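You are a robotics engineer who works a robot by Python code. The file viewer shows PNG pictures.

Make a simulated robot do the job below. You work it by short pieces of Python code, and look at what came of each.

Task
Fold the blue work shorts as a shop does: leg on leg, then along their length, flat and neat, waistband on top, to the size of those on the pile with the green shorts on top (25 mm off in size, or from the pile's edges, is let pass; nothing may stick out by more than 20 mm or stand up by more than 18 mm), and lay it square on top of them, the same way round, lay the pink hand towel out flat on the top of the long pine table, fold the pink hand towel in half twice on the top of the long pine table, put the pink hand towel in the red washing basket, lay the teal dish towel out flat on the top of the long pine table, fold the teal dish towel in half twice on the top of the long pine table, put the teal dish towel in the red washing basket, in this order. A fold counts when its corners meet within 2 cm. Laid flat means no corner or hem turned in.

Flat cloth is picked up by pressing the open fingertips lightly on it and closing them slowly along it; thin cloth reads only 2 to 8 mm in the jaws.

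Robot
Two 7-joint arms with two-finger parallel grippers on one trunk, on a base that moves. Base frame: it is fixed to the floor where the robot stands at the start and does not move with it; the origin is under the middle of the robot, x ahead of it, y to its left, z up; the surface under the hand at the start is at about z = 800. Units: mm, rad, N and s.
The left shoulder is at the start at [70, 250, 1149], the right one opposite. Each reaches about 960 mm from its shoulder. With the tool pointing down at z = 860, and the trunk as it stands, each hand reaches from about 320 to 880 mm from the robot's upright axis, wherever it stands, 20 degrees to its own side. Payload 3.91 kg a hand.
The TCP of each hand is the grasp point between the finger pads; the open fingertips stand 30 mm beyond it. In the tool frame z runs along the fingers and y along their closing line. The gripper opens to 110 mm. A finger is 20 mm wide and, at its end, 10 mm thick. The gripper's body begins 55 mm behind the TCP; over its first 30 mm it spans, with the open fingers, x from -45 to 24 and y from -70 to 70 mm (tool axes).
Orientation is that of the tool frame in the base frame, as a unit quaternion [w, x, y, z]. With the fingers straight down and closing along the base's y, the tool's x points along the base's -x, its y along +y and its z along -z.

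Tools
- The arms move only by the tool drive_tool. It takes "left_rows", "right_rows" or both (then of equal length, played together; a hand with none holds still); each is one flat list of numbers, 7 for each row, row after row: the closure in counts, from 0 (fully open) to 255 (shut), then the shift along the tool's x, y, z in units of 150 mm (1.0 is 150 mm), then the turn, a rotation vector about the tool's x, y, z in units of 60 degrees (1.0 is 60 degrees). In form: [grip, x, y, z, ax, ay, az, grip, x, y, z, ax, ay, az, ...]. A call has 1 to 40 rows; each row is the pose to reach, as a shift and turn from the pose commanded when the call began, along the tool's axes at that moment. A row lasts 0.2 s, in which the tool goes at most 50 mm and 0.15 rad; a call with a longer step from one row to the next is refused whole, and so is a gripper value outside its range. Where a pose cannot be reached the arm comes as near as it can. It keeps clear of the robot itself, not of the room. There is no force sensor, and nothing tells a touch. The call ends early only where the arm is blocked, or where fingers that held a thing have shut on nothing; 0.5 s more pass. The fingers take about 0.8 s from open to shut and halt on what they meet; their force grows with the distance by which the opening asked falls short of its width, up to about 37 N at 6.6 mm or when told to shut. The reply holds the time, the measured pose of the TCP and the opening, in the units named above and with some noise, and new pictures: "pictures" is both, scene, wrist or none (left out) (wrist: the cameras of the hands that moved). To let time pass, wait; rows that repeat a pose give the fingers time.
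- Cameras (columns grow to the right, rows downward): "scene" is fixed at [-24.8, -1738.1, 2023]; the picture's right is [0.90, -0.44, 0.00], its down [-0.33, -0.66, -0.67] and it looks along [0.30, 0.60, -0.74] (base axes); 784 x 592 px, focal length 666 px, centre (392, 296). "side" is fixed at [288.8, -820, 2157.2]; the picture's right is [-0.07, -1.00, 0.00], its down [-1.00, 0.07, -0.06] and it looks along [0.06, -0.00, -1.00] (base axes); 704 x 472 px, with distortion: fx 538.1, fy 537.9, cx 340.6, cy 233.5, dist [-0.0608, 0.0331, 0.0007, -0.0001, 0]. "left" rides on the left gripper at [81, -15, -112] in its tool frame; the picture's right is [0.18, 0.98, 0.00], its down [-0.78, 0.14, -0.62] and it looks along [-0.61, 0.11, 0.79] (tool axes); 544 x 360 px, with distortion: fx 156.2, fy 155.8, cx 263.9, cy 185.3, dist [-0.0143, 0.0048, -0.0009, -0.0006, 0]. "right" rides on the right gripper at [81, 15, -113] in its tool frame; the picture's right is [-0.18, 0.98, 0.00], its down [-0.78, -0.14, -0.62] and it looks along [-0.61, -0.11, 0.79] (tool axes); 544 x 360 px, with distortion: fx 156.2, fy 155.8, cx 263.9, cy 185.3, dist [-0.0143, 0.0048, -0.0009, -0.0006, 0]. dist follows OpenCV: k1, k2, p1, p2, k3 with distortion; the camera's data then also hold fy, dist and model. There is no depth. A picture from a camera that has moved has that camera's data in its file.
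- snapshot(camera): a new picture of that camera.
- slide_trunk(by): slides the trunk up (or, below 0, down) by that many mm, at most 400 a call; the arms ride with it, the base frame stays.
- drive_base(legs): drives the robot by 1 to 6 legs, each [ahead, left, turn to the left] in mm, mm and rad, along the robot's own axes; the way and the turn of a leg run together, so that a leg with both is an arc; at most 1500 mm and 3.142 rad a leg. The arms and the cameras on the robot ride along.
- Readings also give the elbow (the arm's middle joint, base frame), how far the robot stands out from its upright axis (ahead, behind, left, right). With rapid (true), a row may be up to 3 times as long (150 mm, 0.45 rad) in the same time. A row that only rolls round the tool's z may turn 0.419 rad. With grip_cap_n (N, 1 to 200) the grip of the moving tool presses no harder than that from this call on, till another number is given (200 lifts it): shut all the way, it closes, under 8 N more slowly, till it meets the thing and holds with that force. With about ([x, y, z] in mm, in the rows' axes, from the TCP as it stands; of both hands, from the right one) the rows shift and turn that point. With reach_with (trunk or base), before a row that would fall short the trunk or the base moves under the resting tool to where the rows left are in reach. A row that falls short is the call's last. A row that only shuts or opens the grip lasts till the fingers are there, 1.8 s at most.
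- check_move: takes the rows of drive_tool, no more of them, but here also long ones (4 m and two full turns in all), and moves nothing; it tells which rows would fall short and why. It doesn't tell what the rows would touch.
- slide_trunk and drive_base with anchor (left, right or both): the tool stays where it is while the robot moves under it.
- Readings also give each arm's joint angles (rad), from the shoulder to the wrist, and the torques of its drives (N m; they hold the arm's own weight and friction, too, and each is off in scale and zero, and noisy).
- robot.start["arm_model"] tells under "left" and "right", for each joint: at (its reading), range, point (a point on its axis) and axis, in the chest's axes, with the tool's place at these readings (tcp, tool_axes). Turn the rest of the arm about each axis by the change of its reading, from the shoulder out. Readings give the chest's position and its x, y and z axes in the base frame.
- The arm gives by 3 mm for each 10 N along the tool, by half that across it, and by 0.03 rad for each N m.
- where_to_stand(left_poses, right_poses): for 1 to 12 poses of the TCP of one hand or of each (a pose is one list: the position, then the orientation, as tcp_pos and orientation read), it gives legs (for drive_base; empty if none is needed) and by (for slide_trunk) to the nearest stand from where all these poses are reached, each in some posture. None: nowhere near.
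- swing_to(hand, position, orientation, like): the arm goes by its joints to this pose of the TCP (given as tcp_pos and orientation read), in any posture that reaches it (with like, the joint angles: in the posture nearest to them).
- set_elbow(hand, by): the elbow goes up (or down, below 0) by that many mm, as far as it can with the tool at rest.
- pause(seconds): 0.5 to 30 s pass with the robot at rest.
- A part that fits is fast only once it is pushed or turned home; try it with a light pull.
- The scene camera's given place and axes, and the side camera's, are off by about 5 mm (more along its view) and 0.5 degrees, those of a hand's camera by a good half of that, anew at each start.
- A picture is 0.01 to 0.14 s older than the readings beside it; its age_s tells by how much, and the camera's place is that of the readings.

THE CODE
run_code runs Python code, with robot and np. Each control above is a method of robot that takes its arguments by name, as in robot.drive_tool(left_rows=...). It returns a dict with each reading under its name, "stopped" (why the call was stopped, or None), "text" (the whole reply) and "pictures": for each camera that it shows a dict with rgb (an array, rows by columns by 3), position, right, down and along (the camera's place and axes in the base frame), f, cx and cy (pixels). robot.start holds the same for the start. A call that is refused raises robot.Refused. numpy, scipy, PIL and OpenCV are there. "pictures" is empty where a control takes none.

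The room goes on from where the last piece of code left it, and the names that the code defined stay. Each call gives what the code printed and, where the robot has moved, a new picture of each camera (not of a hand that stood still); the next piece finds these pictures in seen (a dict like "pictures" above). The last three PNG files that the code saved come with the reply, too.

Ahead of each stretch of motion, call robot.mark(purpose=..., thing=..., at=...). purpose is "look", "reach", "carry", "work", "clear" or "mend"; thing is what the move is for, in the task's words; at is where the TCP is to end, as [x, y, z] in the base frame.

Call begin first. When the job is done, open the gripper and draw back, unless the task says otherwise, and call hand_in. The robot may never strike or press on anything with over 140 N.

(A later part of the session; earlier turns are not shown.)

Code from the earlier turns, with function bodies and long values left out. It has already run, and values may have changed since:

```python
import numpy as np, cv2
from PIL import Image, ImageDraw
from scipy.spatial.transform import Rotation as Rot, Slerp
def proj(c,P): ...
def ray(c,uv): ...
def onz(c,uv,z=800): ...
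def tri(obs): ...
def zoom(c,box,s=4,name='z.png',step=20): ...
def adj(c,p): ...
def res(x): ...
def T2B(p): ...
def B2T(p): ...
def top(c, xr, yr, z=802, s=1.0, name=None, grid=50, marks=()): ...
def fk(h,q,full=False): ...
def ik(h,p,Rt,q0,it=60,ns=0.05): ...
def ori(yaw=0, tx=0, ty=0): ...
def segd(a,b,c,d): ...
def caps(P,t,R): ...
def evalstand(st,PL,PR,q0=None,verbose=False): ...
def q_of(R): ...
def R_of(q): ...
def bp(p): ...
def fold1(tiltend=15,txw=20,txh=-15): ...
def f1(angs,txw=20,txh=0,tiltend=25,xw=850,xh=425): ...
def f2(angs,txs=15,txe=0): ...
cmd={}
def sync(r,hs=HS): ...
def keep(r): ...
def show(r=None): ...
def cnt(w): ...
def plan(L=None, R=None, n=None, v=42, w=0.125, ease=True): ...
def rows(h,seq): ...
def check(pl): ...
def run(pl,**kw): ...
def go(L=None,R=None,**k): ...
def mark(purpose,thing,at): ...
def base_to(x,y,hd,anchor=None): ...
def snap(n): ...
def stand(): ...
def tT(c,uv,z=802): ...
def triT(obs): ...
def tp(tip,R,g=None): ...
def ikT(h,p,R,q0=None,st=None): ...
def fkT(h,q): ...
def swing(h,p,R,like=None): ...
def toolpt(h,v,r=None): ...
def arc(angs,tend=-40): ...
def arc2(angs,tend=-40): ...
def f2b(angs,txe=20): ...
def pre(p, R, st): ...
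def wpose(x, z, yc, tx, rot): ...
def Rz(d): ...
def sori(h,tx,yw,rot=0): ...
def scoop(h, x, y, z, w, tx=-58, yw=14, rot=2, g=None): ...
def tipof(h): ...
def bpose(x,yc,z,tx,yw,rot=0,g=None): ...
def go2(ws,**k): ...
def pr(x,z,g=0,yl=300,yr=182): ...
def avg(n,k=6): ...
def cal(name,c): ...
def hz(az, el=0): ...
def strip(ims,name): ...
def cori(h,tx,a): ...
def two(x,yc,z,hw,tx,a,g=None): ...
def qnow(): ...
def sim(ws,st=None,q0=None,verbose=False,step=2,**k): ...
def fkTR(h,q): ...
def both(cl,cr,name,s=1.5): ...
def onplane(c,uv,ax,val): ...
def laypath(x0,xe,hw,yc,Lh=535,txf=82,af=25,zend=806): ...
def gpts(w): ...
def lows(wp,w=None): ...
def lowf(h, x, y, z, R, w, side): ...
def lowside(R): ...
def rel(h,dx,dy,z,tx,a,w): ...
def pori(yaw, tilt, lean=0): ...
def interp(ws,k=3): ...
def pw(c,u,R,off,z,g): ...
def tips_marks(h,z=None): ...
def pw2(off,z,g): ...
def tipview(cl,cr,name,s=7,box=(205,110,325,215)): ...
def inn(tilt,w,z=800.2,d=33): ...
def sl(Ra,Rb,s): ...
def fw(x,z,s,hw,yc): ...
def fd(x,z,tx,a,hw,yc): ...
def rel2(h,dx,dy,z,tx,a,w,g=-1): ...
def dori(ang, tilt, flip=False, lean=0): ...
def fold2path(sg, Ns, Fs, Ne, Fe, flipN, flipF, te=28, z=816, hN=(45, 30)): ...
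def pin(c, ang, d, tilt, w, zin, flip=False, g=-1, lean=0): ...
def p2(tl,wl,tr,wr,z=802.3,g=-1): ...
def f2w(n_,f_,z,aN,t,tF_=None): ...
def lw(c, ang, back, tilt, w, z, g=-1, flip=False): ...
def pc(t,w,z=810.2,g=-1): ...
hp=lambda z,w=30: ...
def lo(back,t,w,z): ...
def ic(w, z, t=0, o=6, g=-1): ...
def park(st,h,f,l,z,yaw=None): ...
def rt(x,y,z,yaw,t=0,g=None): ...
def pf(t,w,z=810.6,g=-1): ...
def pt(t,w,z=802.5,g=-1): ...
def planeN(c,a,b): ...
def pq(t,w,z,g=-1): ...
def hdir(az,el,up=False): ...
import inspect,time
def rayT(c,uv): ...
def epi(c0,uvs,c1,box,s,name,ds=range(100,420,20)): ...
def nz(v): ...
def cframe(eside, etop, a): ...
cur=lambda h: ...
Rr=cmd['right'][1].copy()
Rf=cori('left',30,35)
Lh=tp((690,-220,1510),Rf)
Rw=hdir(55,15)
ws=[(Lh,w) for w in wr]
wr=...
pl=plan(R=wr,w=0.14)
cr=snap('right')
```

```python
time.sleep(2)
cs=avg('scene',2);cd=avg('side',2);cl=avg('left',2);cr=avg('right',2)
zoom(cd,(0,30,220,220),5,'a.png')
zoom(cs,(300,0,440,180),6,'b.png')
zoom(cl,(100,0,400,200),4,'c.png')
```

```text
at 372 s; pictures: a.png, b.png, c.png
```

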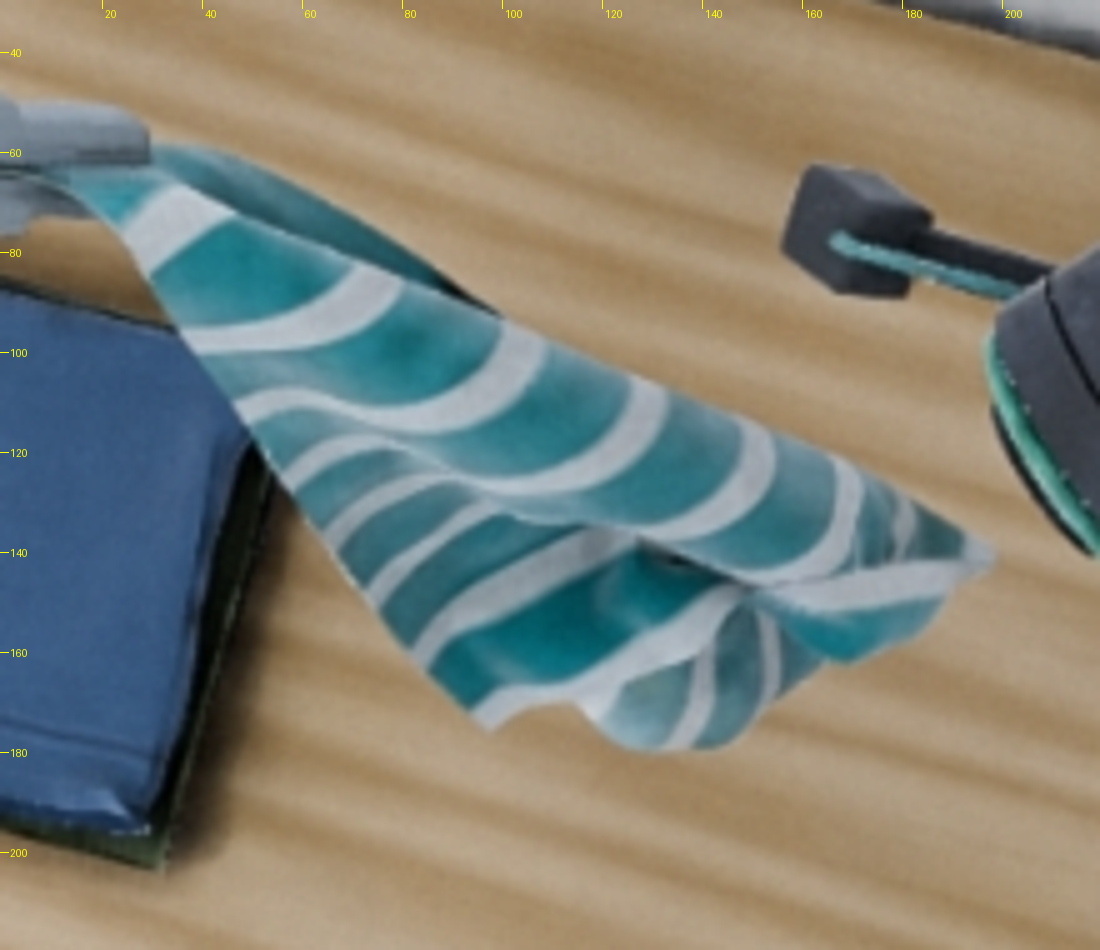

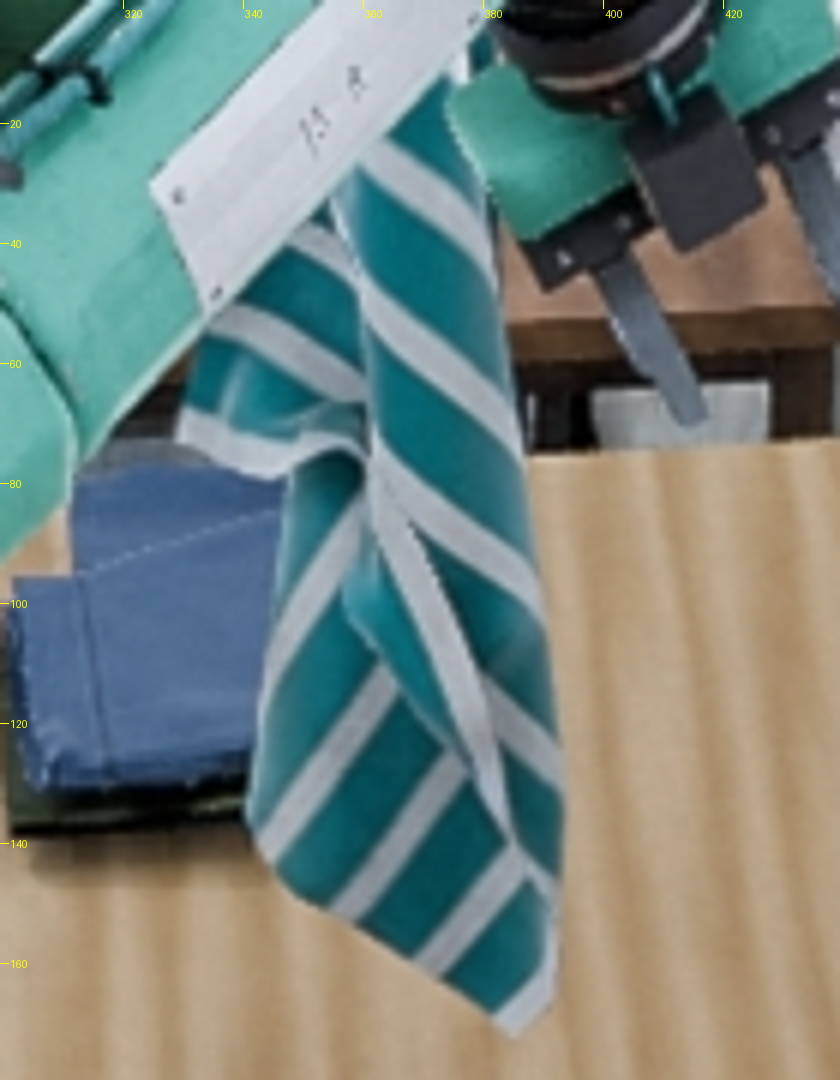

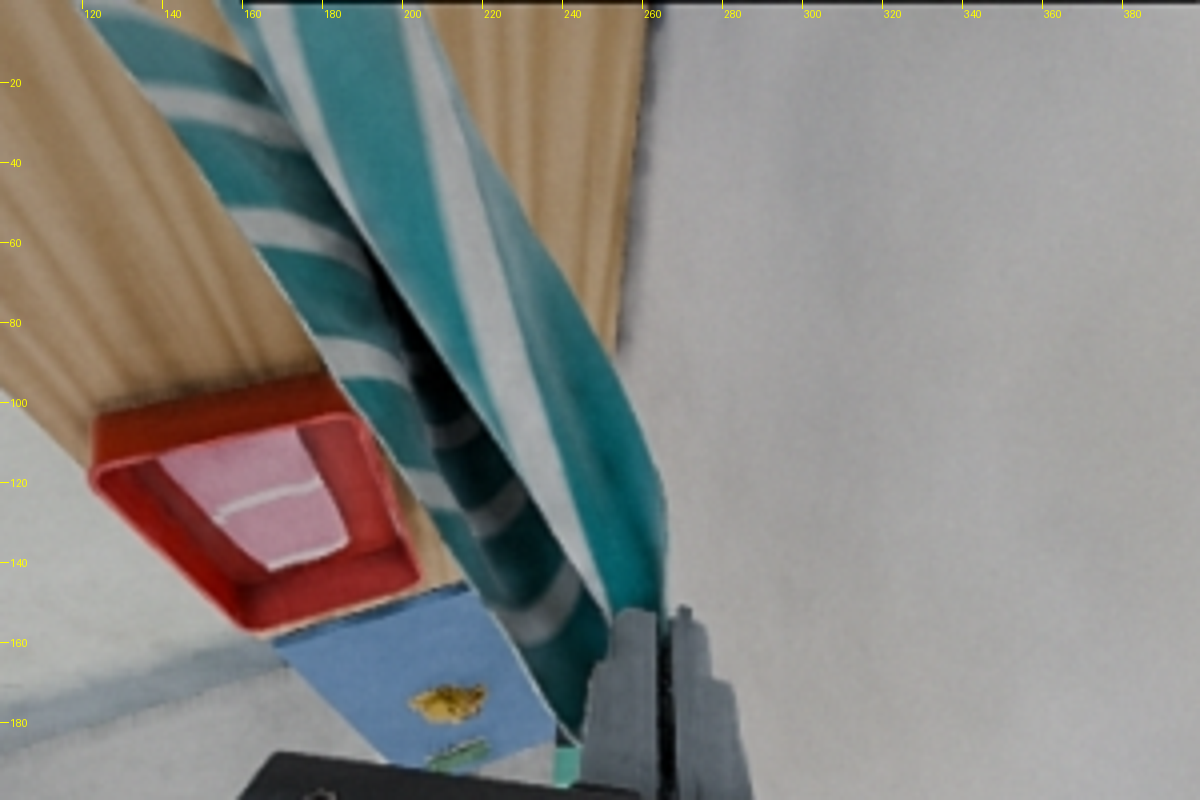

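```python
time.sleep(2)
ims=[]
for i in range(3):
    cs=snap('scene');cd=snap('side')
    zoom(cd,(60,120,160,200),5,f's{i}.png',step=10); zoom(cs,(315,35,375,95),8,f't{i}.png',step=10); time.sleep(0.3)
strip([Image.open(f's{i}.png') for i in range(3)],'a.png'); strip([Image.open(f't{i}.png') for i in range(3)],'b.png')
for a,b in [((97,175),(328.5,73)),((83.5,160),(335,53)),((74,147),(341,33)),((115,171),(346,78)),((125,167),(355,74))]:
    print(triT([(cd,a),(cs,b)]))
```

```text
(array([ 589.7, -208.6, 1218.3]), [array([ 0., -0.]), array([-0.,  0.])])
(array([ 607.2, -200. , 1262.2]), [array([ 0.2, -0.6]), array([-0.5,  0.1])])
(array([ 621.7, -204.2, 1310.9]), [array([ 0.5, -1.7]), array([-1.2,  0.2])])
(array([ 616.8, -238.2, 1218.9]), [array([ 1.9, -6.4]), array([-5.1,  0.5])])
(array([ 631.4, -263.9, 1241.8]), [array([ 2.8, -9.2]), array([-7.3,  0.8])])
at 375 s; pictures: t2.png, a.png, b.png
```

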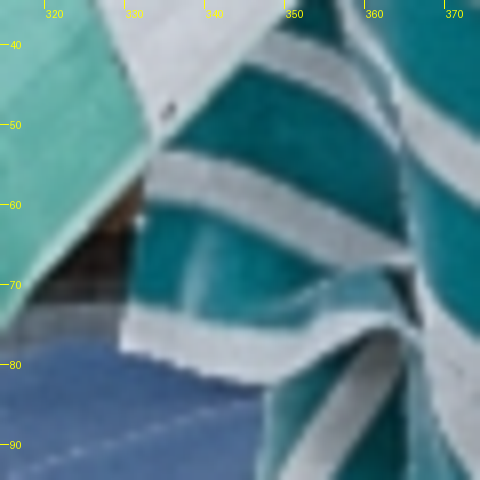

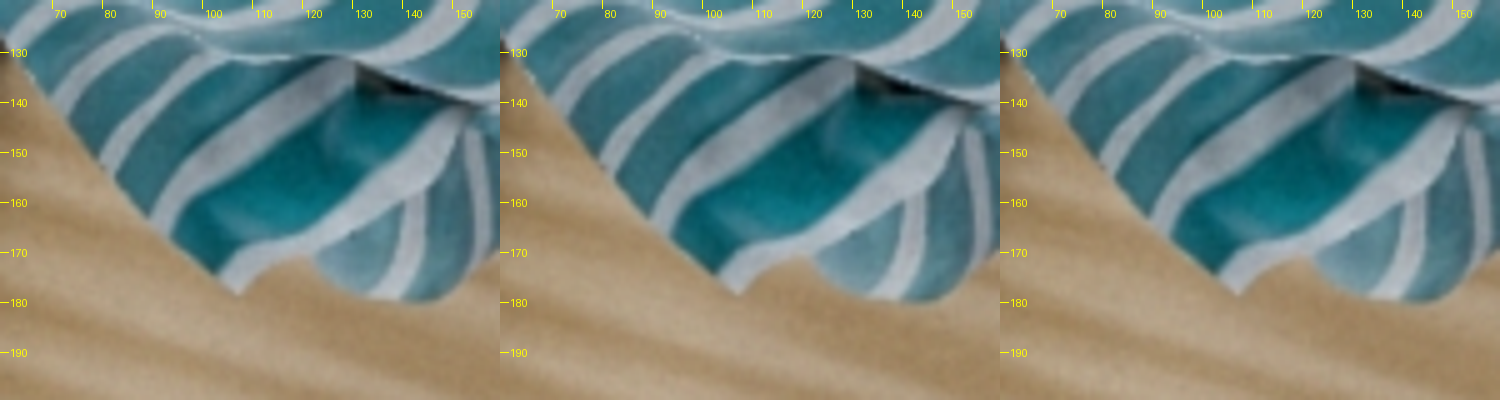

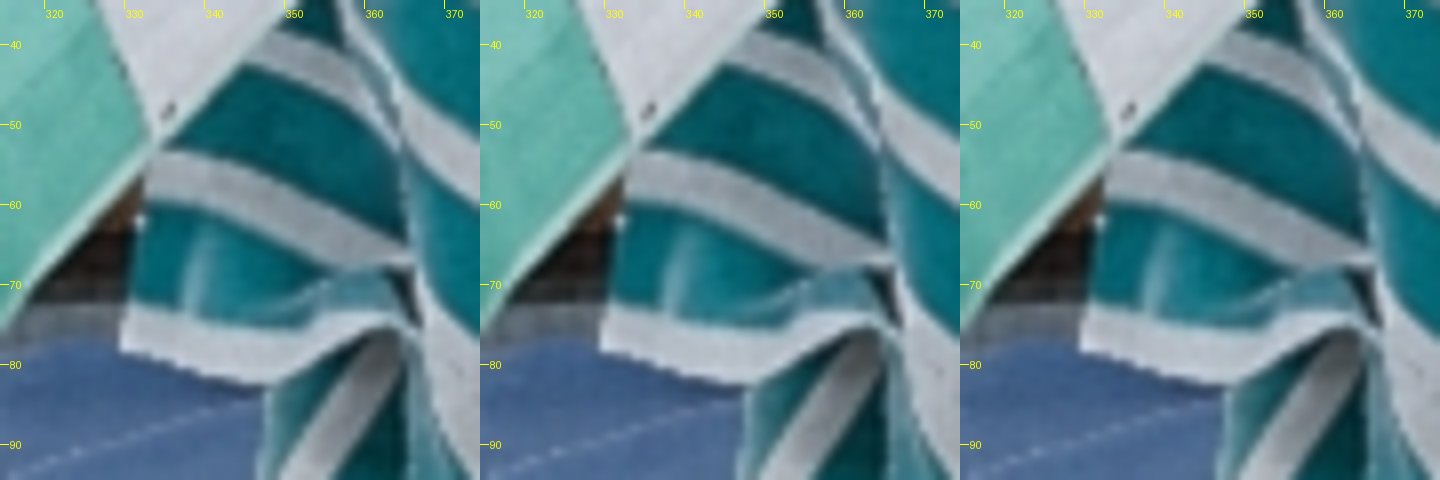

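```python
Ps=[]
for a,b in [((107,178.5),(329.5,78.5)),((91,165),(332.5,56)),((114,171.5),(338,81)),((124,169),(348,82.5)),((145,153),(361,75))]:
    r=triT([(cd,a),(cs,b)]); print(r); Ps.append(r[0])
W=Ps[0]; et=nz(Ps[1]-W); es=nz(Ps[3]-W); print(et,es,et@es,np.linalg.norm(W-tipof('left')))
for a in(35,45):
    Rq=cframe(es,et,a); print(np.round(Rq.T,2))
Rq=cframe(es,et,35)
wr=[tp((660,-500,1330),ori(0,45,12),50),tp((540,-370,1220),sl(ori(0,45,12),Rq,0.6),50),tp(W-60*Rq[:,2],Rq,50),tp(W+20*Rq[:,2],Rq,50)]
print(sim([(Lh,w) for w in wr],verbose=True,step=3))
```

```text
(array([ 589.6, -225.9, 1213.8]), [array([ 0.2, -0.6]), array([-0.5,  0.1])])
(array([ 601.3, -216.1, 1263.8]), [array([ 0.1, -0.2]), array([-0.1,  0. ])])
(array([ 607. , -232.5, 1209.7]), [array([ 0.4, -1.5]), array([-1.2,  0.2])])
(array([ 622.5, -250.8, 1214.5]), [array([ 1.5, -5.1]), array([-4.1,  0.5])])
(array([ 652.4, -297. , 1257.3]), [array([ 1.1, -3.9]), array([-3. ,  0.5])])
[0.22380594 0.18746139 0.95643564] [ 0.79726014 -0.60339749  0.01696298] 0.08154182489917691 312.8089033259766
[[ 0.33 -0.54 -0.78]
 [ 0.58  0.76 -0.29]
 [ 0.74 -0.36  0.56]]
[[ 0.45 -0.59 -0.67]
 [ 0.58  0.76 -0.29]
 [ 0.68 -0.26  0.69]]
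 l e0 [ 1.99  0.63 -1.19  1.45  1.87 -1.44 -0.76] el[ 425.  140. 1438.] r e0 [ 2.02  0.55 -1.54  1.37  1.69 -1.48  2.15] el[ 443. -775. 1451.] 202
 l e0 [ 1.99  0.63 -1.19  1.45  1.87 -1.44 -0.76] el[ 425.  140. 1438.] r e0 [ 2.03  0.64 -1.53  1.54  1.6  -1.45  1.91] el[ 427. -803. 1444.] 228
 l e0 [ 1.99  0.63 -1.19  1.45  1.87 -1.44 -0.75] el[ 425.  140. 1438.] r e0 [ 2.01  0.72 -1.51  1.73  1.49 -1.42  1.68] el[ 411. -832. 1431.] 242
 l e0 [ 1.99  0.63 -1.19  1.45  1.87 -1.44 -0.75] el[ 425.  140. 1437.] r e0 [ 1.98  0.81 -1.49  1.93  1.38 -1.38  1.46] el[ 394. -858. 1412.] 247
 l e0 [ 1.99  0.63 -1.18  1.45  1.87 -1.44 -0.75] el[ 425.  139. 1437.] r e0 [ 1.94  0.88 -1.48  2.14  1.21 -1.36  1.33] el[ 379. -878. 1395.] 271
 l e0 [ 1.99  0.63 -1.18  1.45  1.87 -1.44 -0.75] el[ 426.  139. 1437.] r e0 [ 1.99  0.68 -1.71  2.42  0.77 -1.68  1.75] el[ 424. -819. 1426.] 281
 l e0 [ 1.99  0.63 -1.18  1.45  1.87 -1.44 -0.75] el[ 426.  139. 1437.] r e0 [ 2.24 -0.01 -2.17  2.41  0.86 -1.96  2.44] el[ 446. -562. 1536.] 226
 l e0 [ 1.99  0.63 -1.18  1.45  1.87 -1.44 -0.75] el[ 426.  139. 1436.] r e55 [ 2.22 -0.38 -2.32  2.05  1.11 -1.99  2.6 ] el[ 426. -419. 1506.] 207
 l e0 [ 1.99  0.63 -1.18  1.45  1.87 -1.44 -0.75] el[ 426.  139. 1436.] r e203 [ 1.97 -0.38 -2.52  1.66  1.13 -1.99  2.51] el[ 470. -422. 1425.] 227
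 l e0 [ 1.98  0.63 -1.18  1.45  1.87 -1.44 -0.75] el[ 426.  139. 1436.] r e121 [ 2.01 -0.38 -2.49  1.63  0.81 -1.99  2.23] el[ 465. -422. 1436.] 224
(310, 202, np.float64(0.02), 97)
at 375 s; pictures: none, as the robot has not moved
```

```python
TL0=tipof('left'); RZ=lambda a:Rot.from_euler('z',a,degrees=True).as_matrix()
for psi in(55,70):
    TL1=np.array([715,-240,1510.]); W1=TL1+RZ(psi)@(W-TL0); Rq1=RZ(psi)@Rq
    Ls=[tp(TL0+(TL1-TL0)*s,RZ(psi*s)@Rf) for s in(0.45,0.9,1,1)]
    Rm=ori(0,45,12)
    wr=[tp((720,-520,1320),Rm,50),tp((665,-470,1210),sl(Rm,Rq1,0.6),50),tp(W1-70*Rq1[:,2],Rq1,50),tp(W1+20*Rq1[:,2],Rq1,50)]
    print(psi,W1,np.round(Rq1.T,2)); print(sim(list(zip(Ls,wr)),verbose=True,step=3))
```

```text
55 [ 662.24592285 -325.62696622 1213.8       ] [[ 0.63 -0.04 -0.78]
 [-0.29  0.91 -0.29]
 [ 0.72  0.4   0.56]]
 l e0 [ 2.    0.64 -1.2   1.46  1.86 -1.43 -0.72] el[ 423.  140. 1441.] r e0 [ 2.02  0.55 -1.53  1.36  1.69 -1.48  2.14] el[ 443. -775. 1450.] 205
 l e0 [ 2.03  0.63 -1.23  1.49  1.8  -1.42 -0.6 ] el[ 420.  140. 1447.] r e0 [ 2.01  0.63 -1.52  1.5   1.59 -1.45  1.87] el[ 430. -803. 1439.] 231
 l e0 [ 2.05  0.63 -1.26  1.51  1.74 -1.41 -0.48] el[ 418.  137. 1455.] r e0 [ 1.98  0.72 -1.5   1.65  1.48 -1.4   1.61] el[ 417. -830. 1422.] 250
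 l e0 [ 2.08  0.61 -1.29  1.53  1.68 -1.42 -0.36] el[ 417.  132. 1463.] r e0 [ 1.91  0.8  -1.47  1.8   1.36 -1.34  1.36] el[ 404. -854. 1397.] 246
 l e0 [ 2.1   0.59 -1.32  1.54  1.62 -1.43 -0.24] el[ 417.  124. 1473.] r e0 [ 1.82  0.88 -1.42  1.96  1.2  -1.26  1.14] el[ 390. -877. 1365.] 246
 l e0 [ 2.15  0.54 -1.38  1.54  1.55 -1.47 -0.05] el[ 417.  109. 1490.] r e0 [ 1.49  0.96 -1.3   2.22  0.61 -1.15  1.27] el[ 375. -898. 1283.] 267
 l e0 [ 2.19  0.49 -1.45  1.52  1.49 -1.53  0.12] el[ 416.   89. 1508.] r e0 [ 1.02  0.92 -1.17  2.32 -0.12 -1.05  1.33] el[ 352. -891. 1170.] 321
 l e0 [ 2.22  0.46 -1.49  1.5   1.48 -1.55  0.21] el[ 415.   76. 1520.] r e0 [ 0.63  0.75 -1.06  2.25 -0.84 -0.86  1.37] el[ 316. -844. 1056.] 365
 l e0 [ 2.24  0.44 -1.52  1.49  1.47 -1.57  0.26] el[ 414.   69. 1526.] r e0 [ 0.54  0.56 -1.12  2.06 -1.53 -0.77  1.63] el[ 315. -781. 1001.] 376
 l e0 [ 2.24  0.44 -1.52  1.49  1.47 -1.57  0.26] el[ 414.   69. 1526.] r e0 [ 0.67  0.43 -1.06  1.93 -1.36 -0.68  1.54] el[ 368. -734. 1012.] 320
(0, 205, np.float64(0.19), 184)
70 [ 686.20536407 -336.36305797 1213.8       ] [[ 0.62  0.12 -0.78]
 [-0.52  0.81 -0.29]
 [ 0.59  0.58  0.56]]
 l e0 [ 2.01  0.64 -1.21  1.46  1.85 -1.43 -0.71] el[ 422.  141. 1441.] r e0 [ 2.02  0.55 -1.53  1.37  1.69 -1.48  2.14] el[ 443. -776. 1450.] 204
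 l e0 [ 2.04  0.63 -1.24  1.5   1.78 -1.41 -0.55] el[ 419.  140. 1450.] r e0 [ 2.01  0.64 -1.52  1.5   1.59 -1.45  1.87] el[ 429. -803. 1439.] 229
 l e0 [ 2.07  0.62 -1.28  1.53  1.7  -1.42 -0.4 ] el[ 416.  135. 1461.] r e0 [ 1.97  0.72 -1.5   1.66  1.47 -1.4   1.61] el[ 416. -831. 1421.] 246
 l e0 [ 2.1   0.6  -1.32  1.55  1.63 -1.43 -0.25] el[ 415.  128. 1472.] r e0 [ 1.91  0.8  -1.47  1.81  1.35 -1.34  1.35] el[ 404. -856. 1396.] 239
 l e0 [ 2.14  0.57 -1.37  1.55  1.57 -1.47 -0.09] el[ 414.  116. 1486.] r e0 [ 1.79  0.89 -1.4   1.98  1.17 -1.24  1.14] el[ 388. -881. 1358.] 234
 l e0 [ 2.2   0.5  -1.45  1.54  1.49 -1.53  0.13] el[ 414.   93. 1509.] r e0 [ 1.44  1.   -1.26  2.23  0.61 -1.04  1.24] el[ 361. -908. 1271.] 260
 l e0 [ 2.27  0.42 -1.55  1.49  1.47 -1.6   0.33] el[ 410.   63. 1535.] r e0 [ 0.95  0.99 -1.1   2.31 -0.11 -0.81  1.36] el[ 326. -907. 1167.] 320
 l e0 [ 2.3   0.37 -1.61  1.45  1.48 -1.63  0.43] el[ 407.   45. 1547.] r e0 [ 0.49  0.77 -0.83  2.18 -0.85 -0.46  1.5 ] el[ 281. -852. 1040.] 365
 l e0 [ 2.32  0.34 -1.65  1.42  1.48 -1.66  0.48] el[ 406.   34. 1555.] r e0 [ 0.78  0.73 -1.29  1.95 -1.72 -0.74  2.2 ] el[ 352. -835. 1079.] 376
 l e0 [ 2.32  0.34 -1.65  1.42  1.48 -1.66  0.48] el[ 406.   34. 1555.] r e0 [ 0.89  0.57 -1.23  1.84 -1.58 -0.63  2.11] el[ 402. -782. 1082.] 320
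(0, 204, np.float64(0.21), 232)
at 375 s; pictures: none, as the robot has not moved
```

```python
psi=60
TL1=np.array([715,-240,1510.]); W1=TL1+RZ(psi)@(W-TL0); Rq1=RZ(psi)@Rq
Ls=[tp(TL0+(TL1-TL0)*s,RZ(psi*s)@Rf) for s in(0.45,0.9,1)]
wr=[tp((715,-525,1320),Rm,50),tp((650,-470,1210),sl(Rm,Rq1,0.6),50),tp(W1-70*Rq1[:,2],Rq1,54)]
mark('reach','teal dish towel',W1-8*Rq1[:,2])
go2(list(zip(Ls,wr)),w=0.135)
show()
time.sleep(2.5)
cr=avg('right',2);cs=avg('scene',2);cd=avg('side',2)
zoom(cr,(170,40,360,220),5,'a.png')
zoom(cs,(330,20,470,200),6,'b.png')
print(W1,proj(cr,T2B(W1[None])),proj(cs,T2B(W1[None])),proj(cd,T2B(W1[None])))
```

```text
left [ 694.  -244.5 1531.3] dev [ 0.  -2.4  0. ] rot [ 0.2 -0.   0. ] w 2.1 q [ 2.26  0.4  -1.53  1.47  1.45 -1.62  0.34] tq [21.2  0.3  6.3 -4.  -1.1  0.6 -0.1] el [ 411.   57. 1533.]
right [ 603.  -377.2 1156.8] dev [ 1.4 -0.7 -0.6] rot [ 0.2 -0.1 -0. ] w 52.8 q [ 1.29  0.64 -1.96  2.05 -1.3  -1.33  1.89] tq [19.2  2.2  9.   4.7 -0.9 -0.4  0. ] el [ 443. -806. 1193.]
t 381.1 stopped None base [  60. -336.] 0.3 chest z 1292.8
[ 669.90954988 -329.89895054 1213.8       ] [[266.61910233 138.63493162]] [[367.80364529 100.37912303]] [[175.06727535 149.91201505]]
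at 381 s; pictures: scene, right, left, side, a.png, b.png
```

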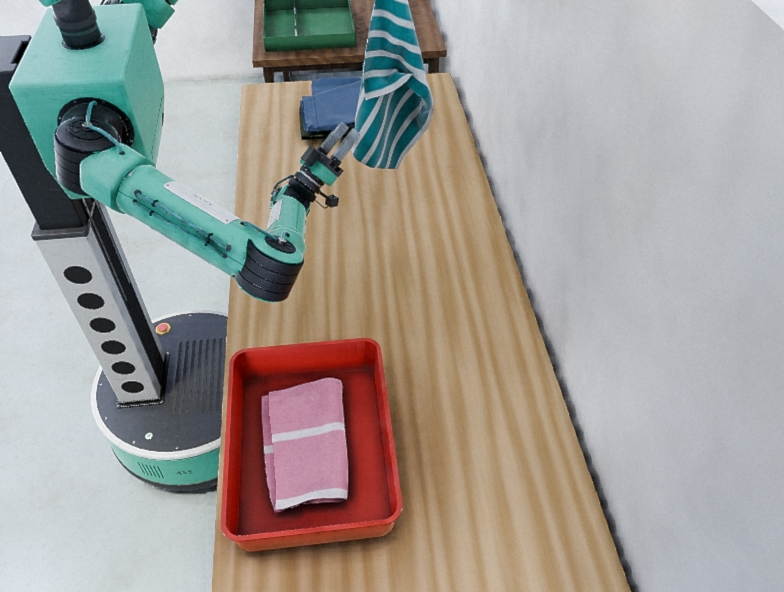

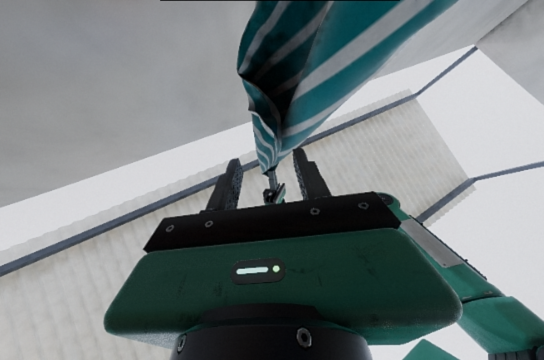

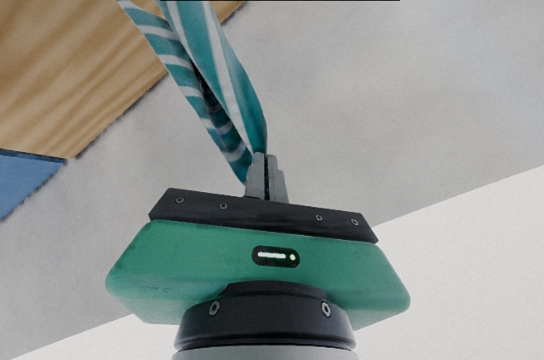

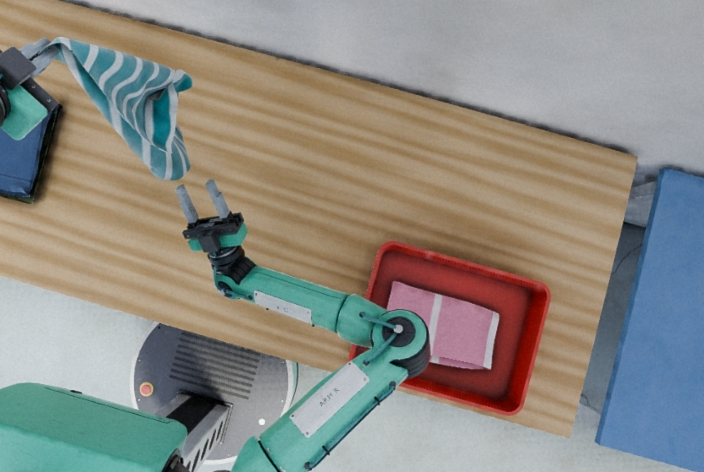

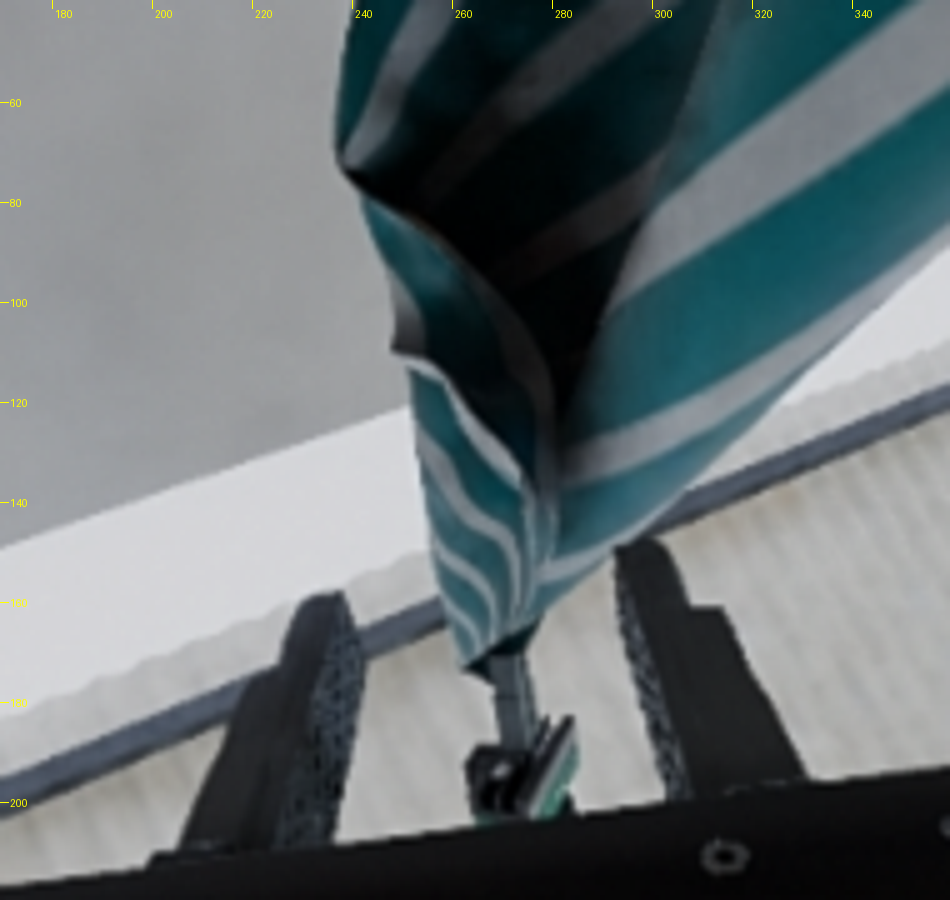

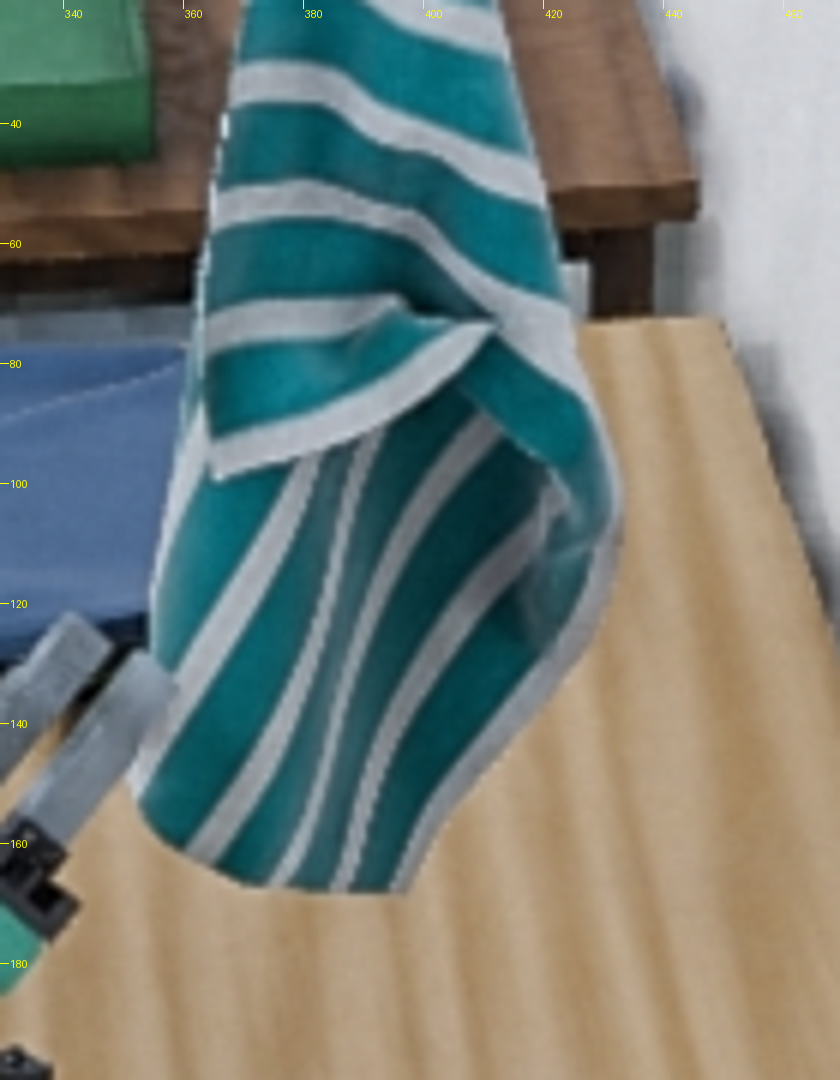

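```python
time.sleep(1.5)
cr=avg('right',3);cs=avg('scene',2);cd=avg('side',2)
zoom(cr,(235,95,305,185),10,'s0.png',step=10)
zoom(cs,(345,60,415,130),10,'s1.png',step=10)
zoom(cd,(130,110,200,190),10,'s2.png',step=10)
strip([Image.open(f's{i}.png') for i in range(3)],'a.png')
```

```text
at 381 s; pictures: s0.png, s1.png, s2.png
```

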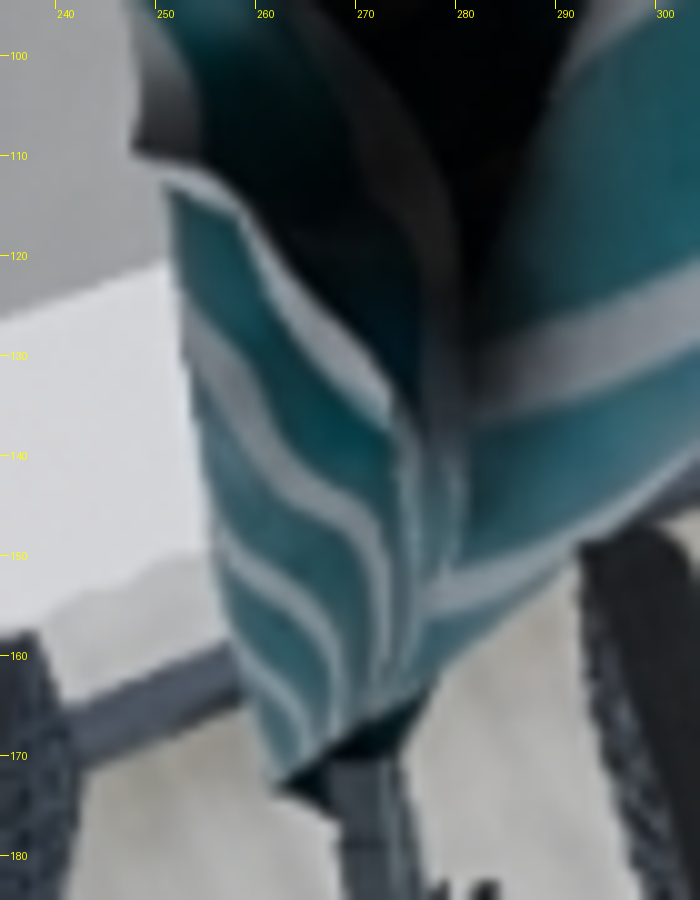

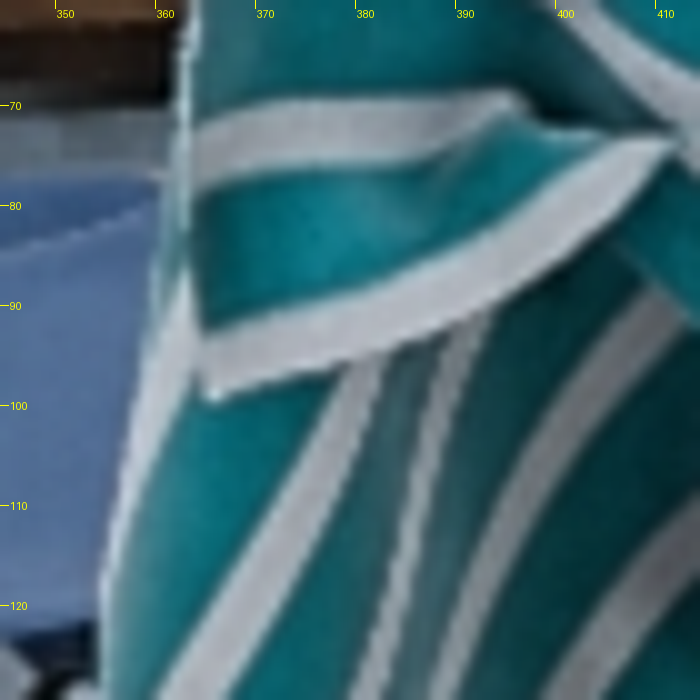

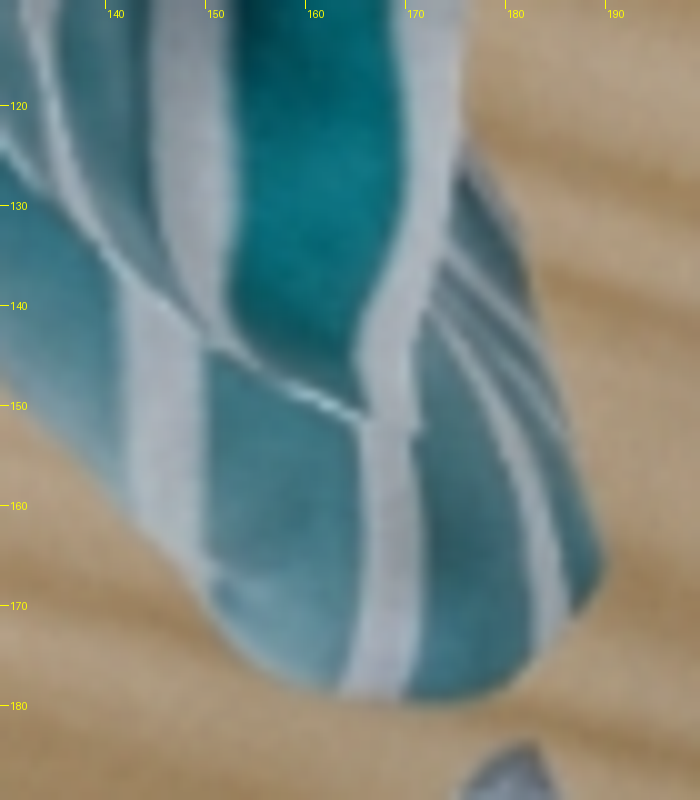

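```python
Rt=cmd['right'][1]; tipR=tipof('right')+np.array([1.4,-.7,-.6])
for obs in [[(cr,(273.3,134)),(cs,(365,99.5)),(cd,(171.5,153))],[(cr,(272,148)),(cs,(364,75)),(cd,(151,143))],[(cr,(259,115)),(cs,(384,94)),(cd,(175,130))],[(cr,(248,109.5)),(cs,(411,74))],[(cr,(259,115)),(cs,(390,91))]]:
    P=triT(obs); print(P[0],np.round(P[1],1).tolist(),'tool',np.round(Rt.T@(P[0]-tipR),1))
zoom(cr,(200,0,500,200),4,'a.png')
epi(cs,[(355,125),(352,150),(361,163),(362,92)],cd,(110,90,210,200),8,'b.png',ds=range(1500,1800,20))
for uv in [(355,125),(352,150),(361,163),(362,92)]:
    o,d=rayT(cs,uv); print(uv,[(t,np.round(o+d*t).tolist()) for t in(1600,1640,1680)])
```

```text
[ 665.7 -321.3 1207.9] [[0.9, 2.5], [0.6, 1.3], [-0.6, -1.3]] tool [ 0.7 11.8 67.5]
[ 667.7 -306.  1261.1] [[2.9, 2.7], [1.2, 0.5], [1.8, -1.6]] tool [-39.1   9.4 106. ]
[ 707.5 -319.4 1217.2] [[1.3, 2.3], [-0.0, 1.4], [0.0, -2.0]] tool [ 19.9  -4.6 102.2]
[ 766.6 -309.9 1262.2] [[-1.2, -1.4], [-1.2, -0.8]] tool [ 22.5 -30.8 172.3]
[ 720.2 -315.1 1225.8] [[-0.8, -1.0], [-0.7, -0.4]] tool [ 21.3  -7.9 117.7]
(355, 125) [(1600, [640.0, -317.0, 1144.0]), (1640, [642.0, -283.0, 1122.0]), (1680, [644.0, -250.0, 1100.0])]
(352, 150) [(1600, [628.0, -348.0, 1097.0]), (1640, [630.0, -315.0, 1074.0]), (1680, [632.0, -283.0, 1051.0])]
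(361, 163) [(1600, [647.0, -367.0, 1072.0]), (1640, [649.0, -335.0, 1049.0]), (1680, [651.0, -303.0, 1025.0])]
(362, 92) [(1600, [661.0, -279.0, 1205.0]), (1640, [664.0, -245.0, 1185.0]), (1680, [667.0, -211.0, 1164.0])]
at 381 s; pictures: a.png, b.png
```

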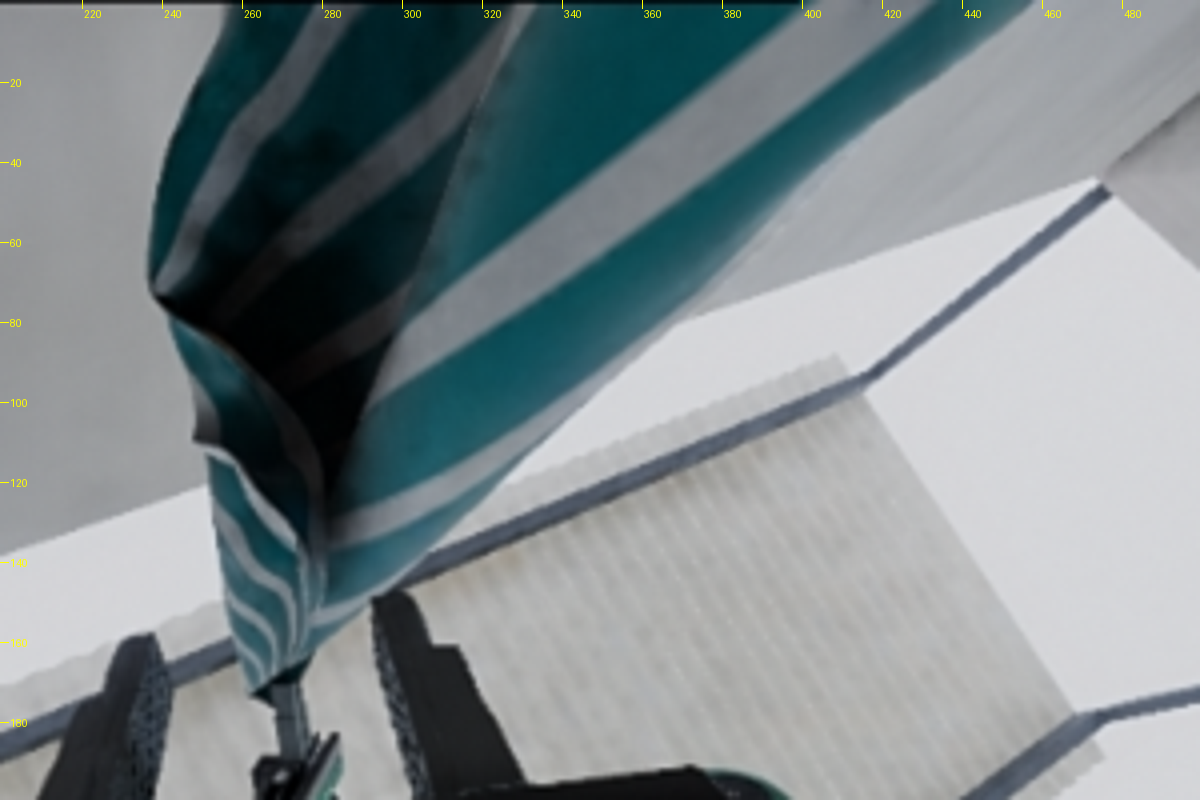

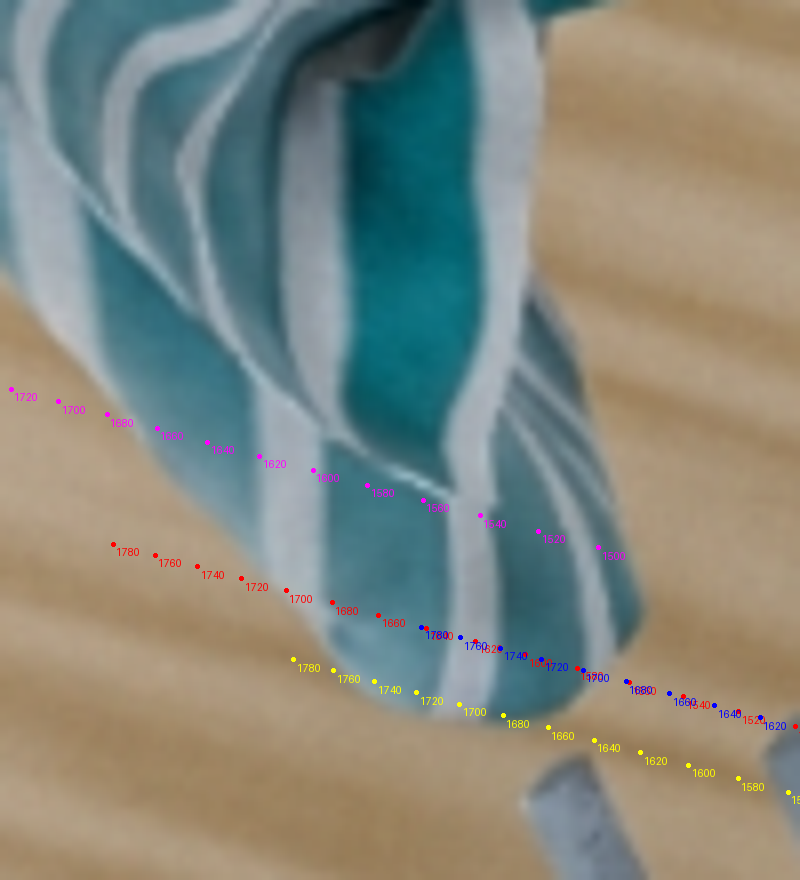

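```python
W2=np.array([665.7,-321.3,1207.9])+Rt@np.array([2.5,0,0])-np.array([1.4,-.7,-.6])*0.5
Rq2=cframe(np.array([707.5,-319.4,1217.2])-[665.7,-321.3,1207.9],np.array([667.7,-306,1261.1])-[665.7,-321.3,1207.9],35)
Rq2=sl(Rt,Rq2,0.7); print(np.round(Rq2.T,2))
cr0=cr
go(R=[tp(W2-25*Rq2[:,2],Rq2,46),tp(W2+Rq2@np.array([-1,0,21.]),Rq2,38)],n=[4,5])
show()
cr=avg('right',3);cs=avg('scene',2);cd=avg('side',2)
zoom(cr,(215,110,315,210),9,'a.png',step=10)
zoom(cs,(335,65,405,135),10,'s1.png',step=10)
zoom(cd,(135,120,205,190),10,'s2.png',step=10)
strip([Image.open(f's{i}.png') for i in(1,2)],'b.png'); Image.open('a.png').save('c.png')
```

```text
[[ 0.72 -0.13 -0.68]
 [-0.1   0.95 -0.29]
 [ 0.69  0.28  0.67]]
left [ 694.5 -243.  1531. ] dev [ 0.6 -1.  -0.3] rot [ 0.2 -0.   0. ] w 2.1 q [ 2.26  0.4  -1.53  1.47  1.45 -1.62  0.34] tq [21.3 -0.8  6.8 -4.8 -1.1  0.6 -0.1] el [ 411.   58. 1533.]
right [ 661.  -323.  1200.6] dev [ 1.3  0.3 -0.3] rot [ 0.2  0.  -0. ] w 38.1 q [ 1.28  0.42 -1.82  1.84 -1.2  -1.44  1.68] tq [22.   0.6  9.8  3.9 -0.9 -0.4  0. ] el [ 483. -727. 1182.]
t 383.5 stopped None base [  60. -336.] 0.3 chest z 1292.8
at 384 s; pictures: scene, right, side, s2.png, b.png, c.png
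```

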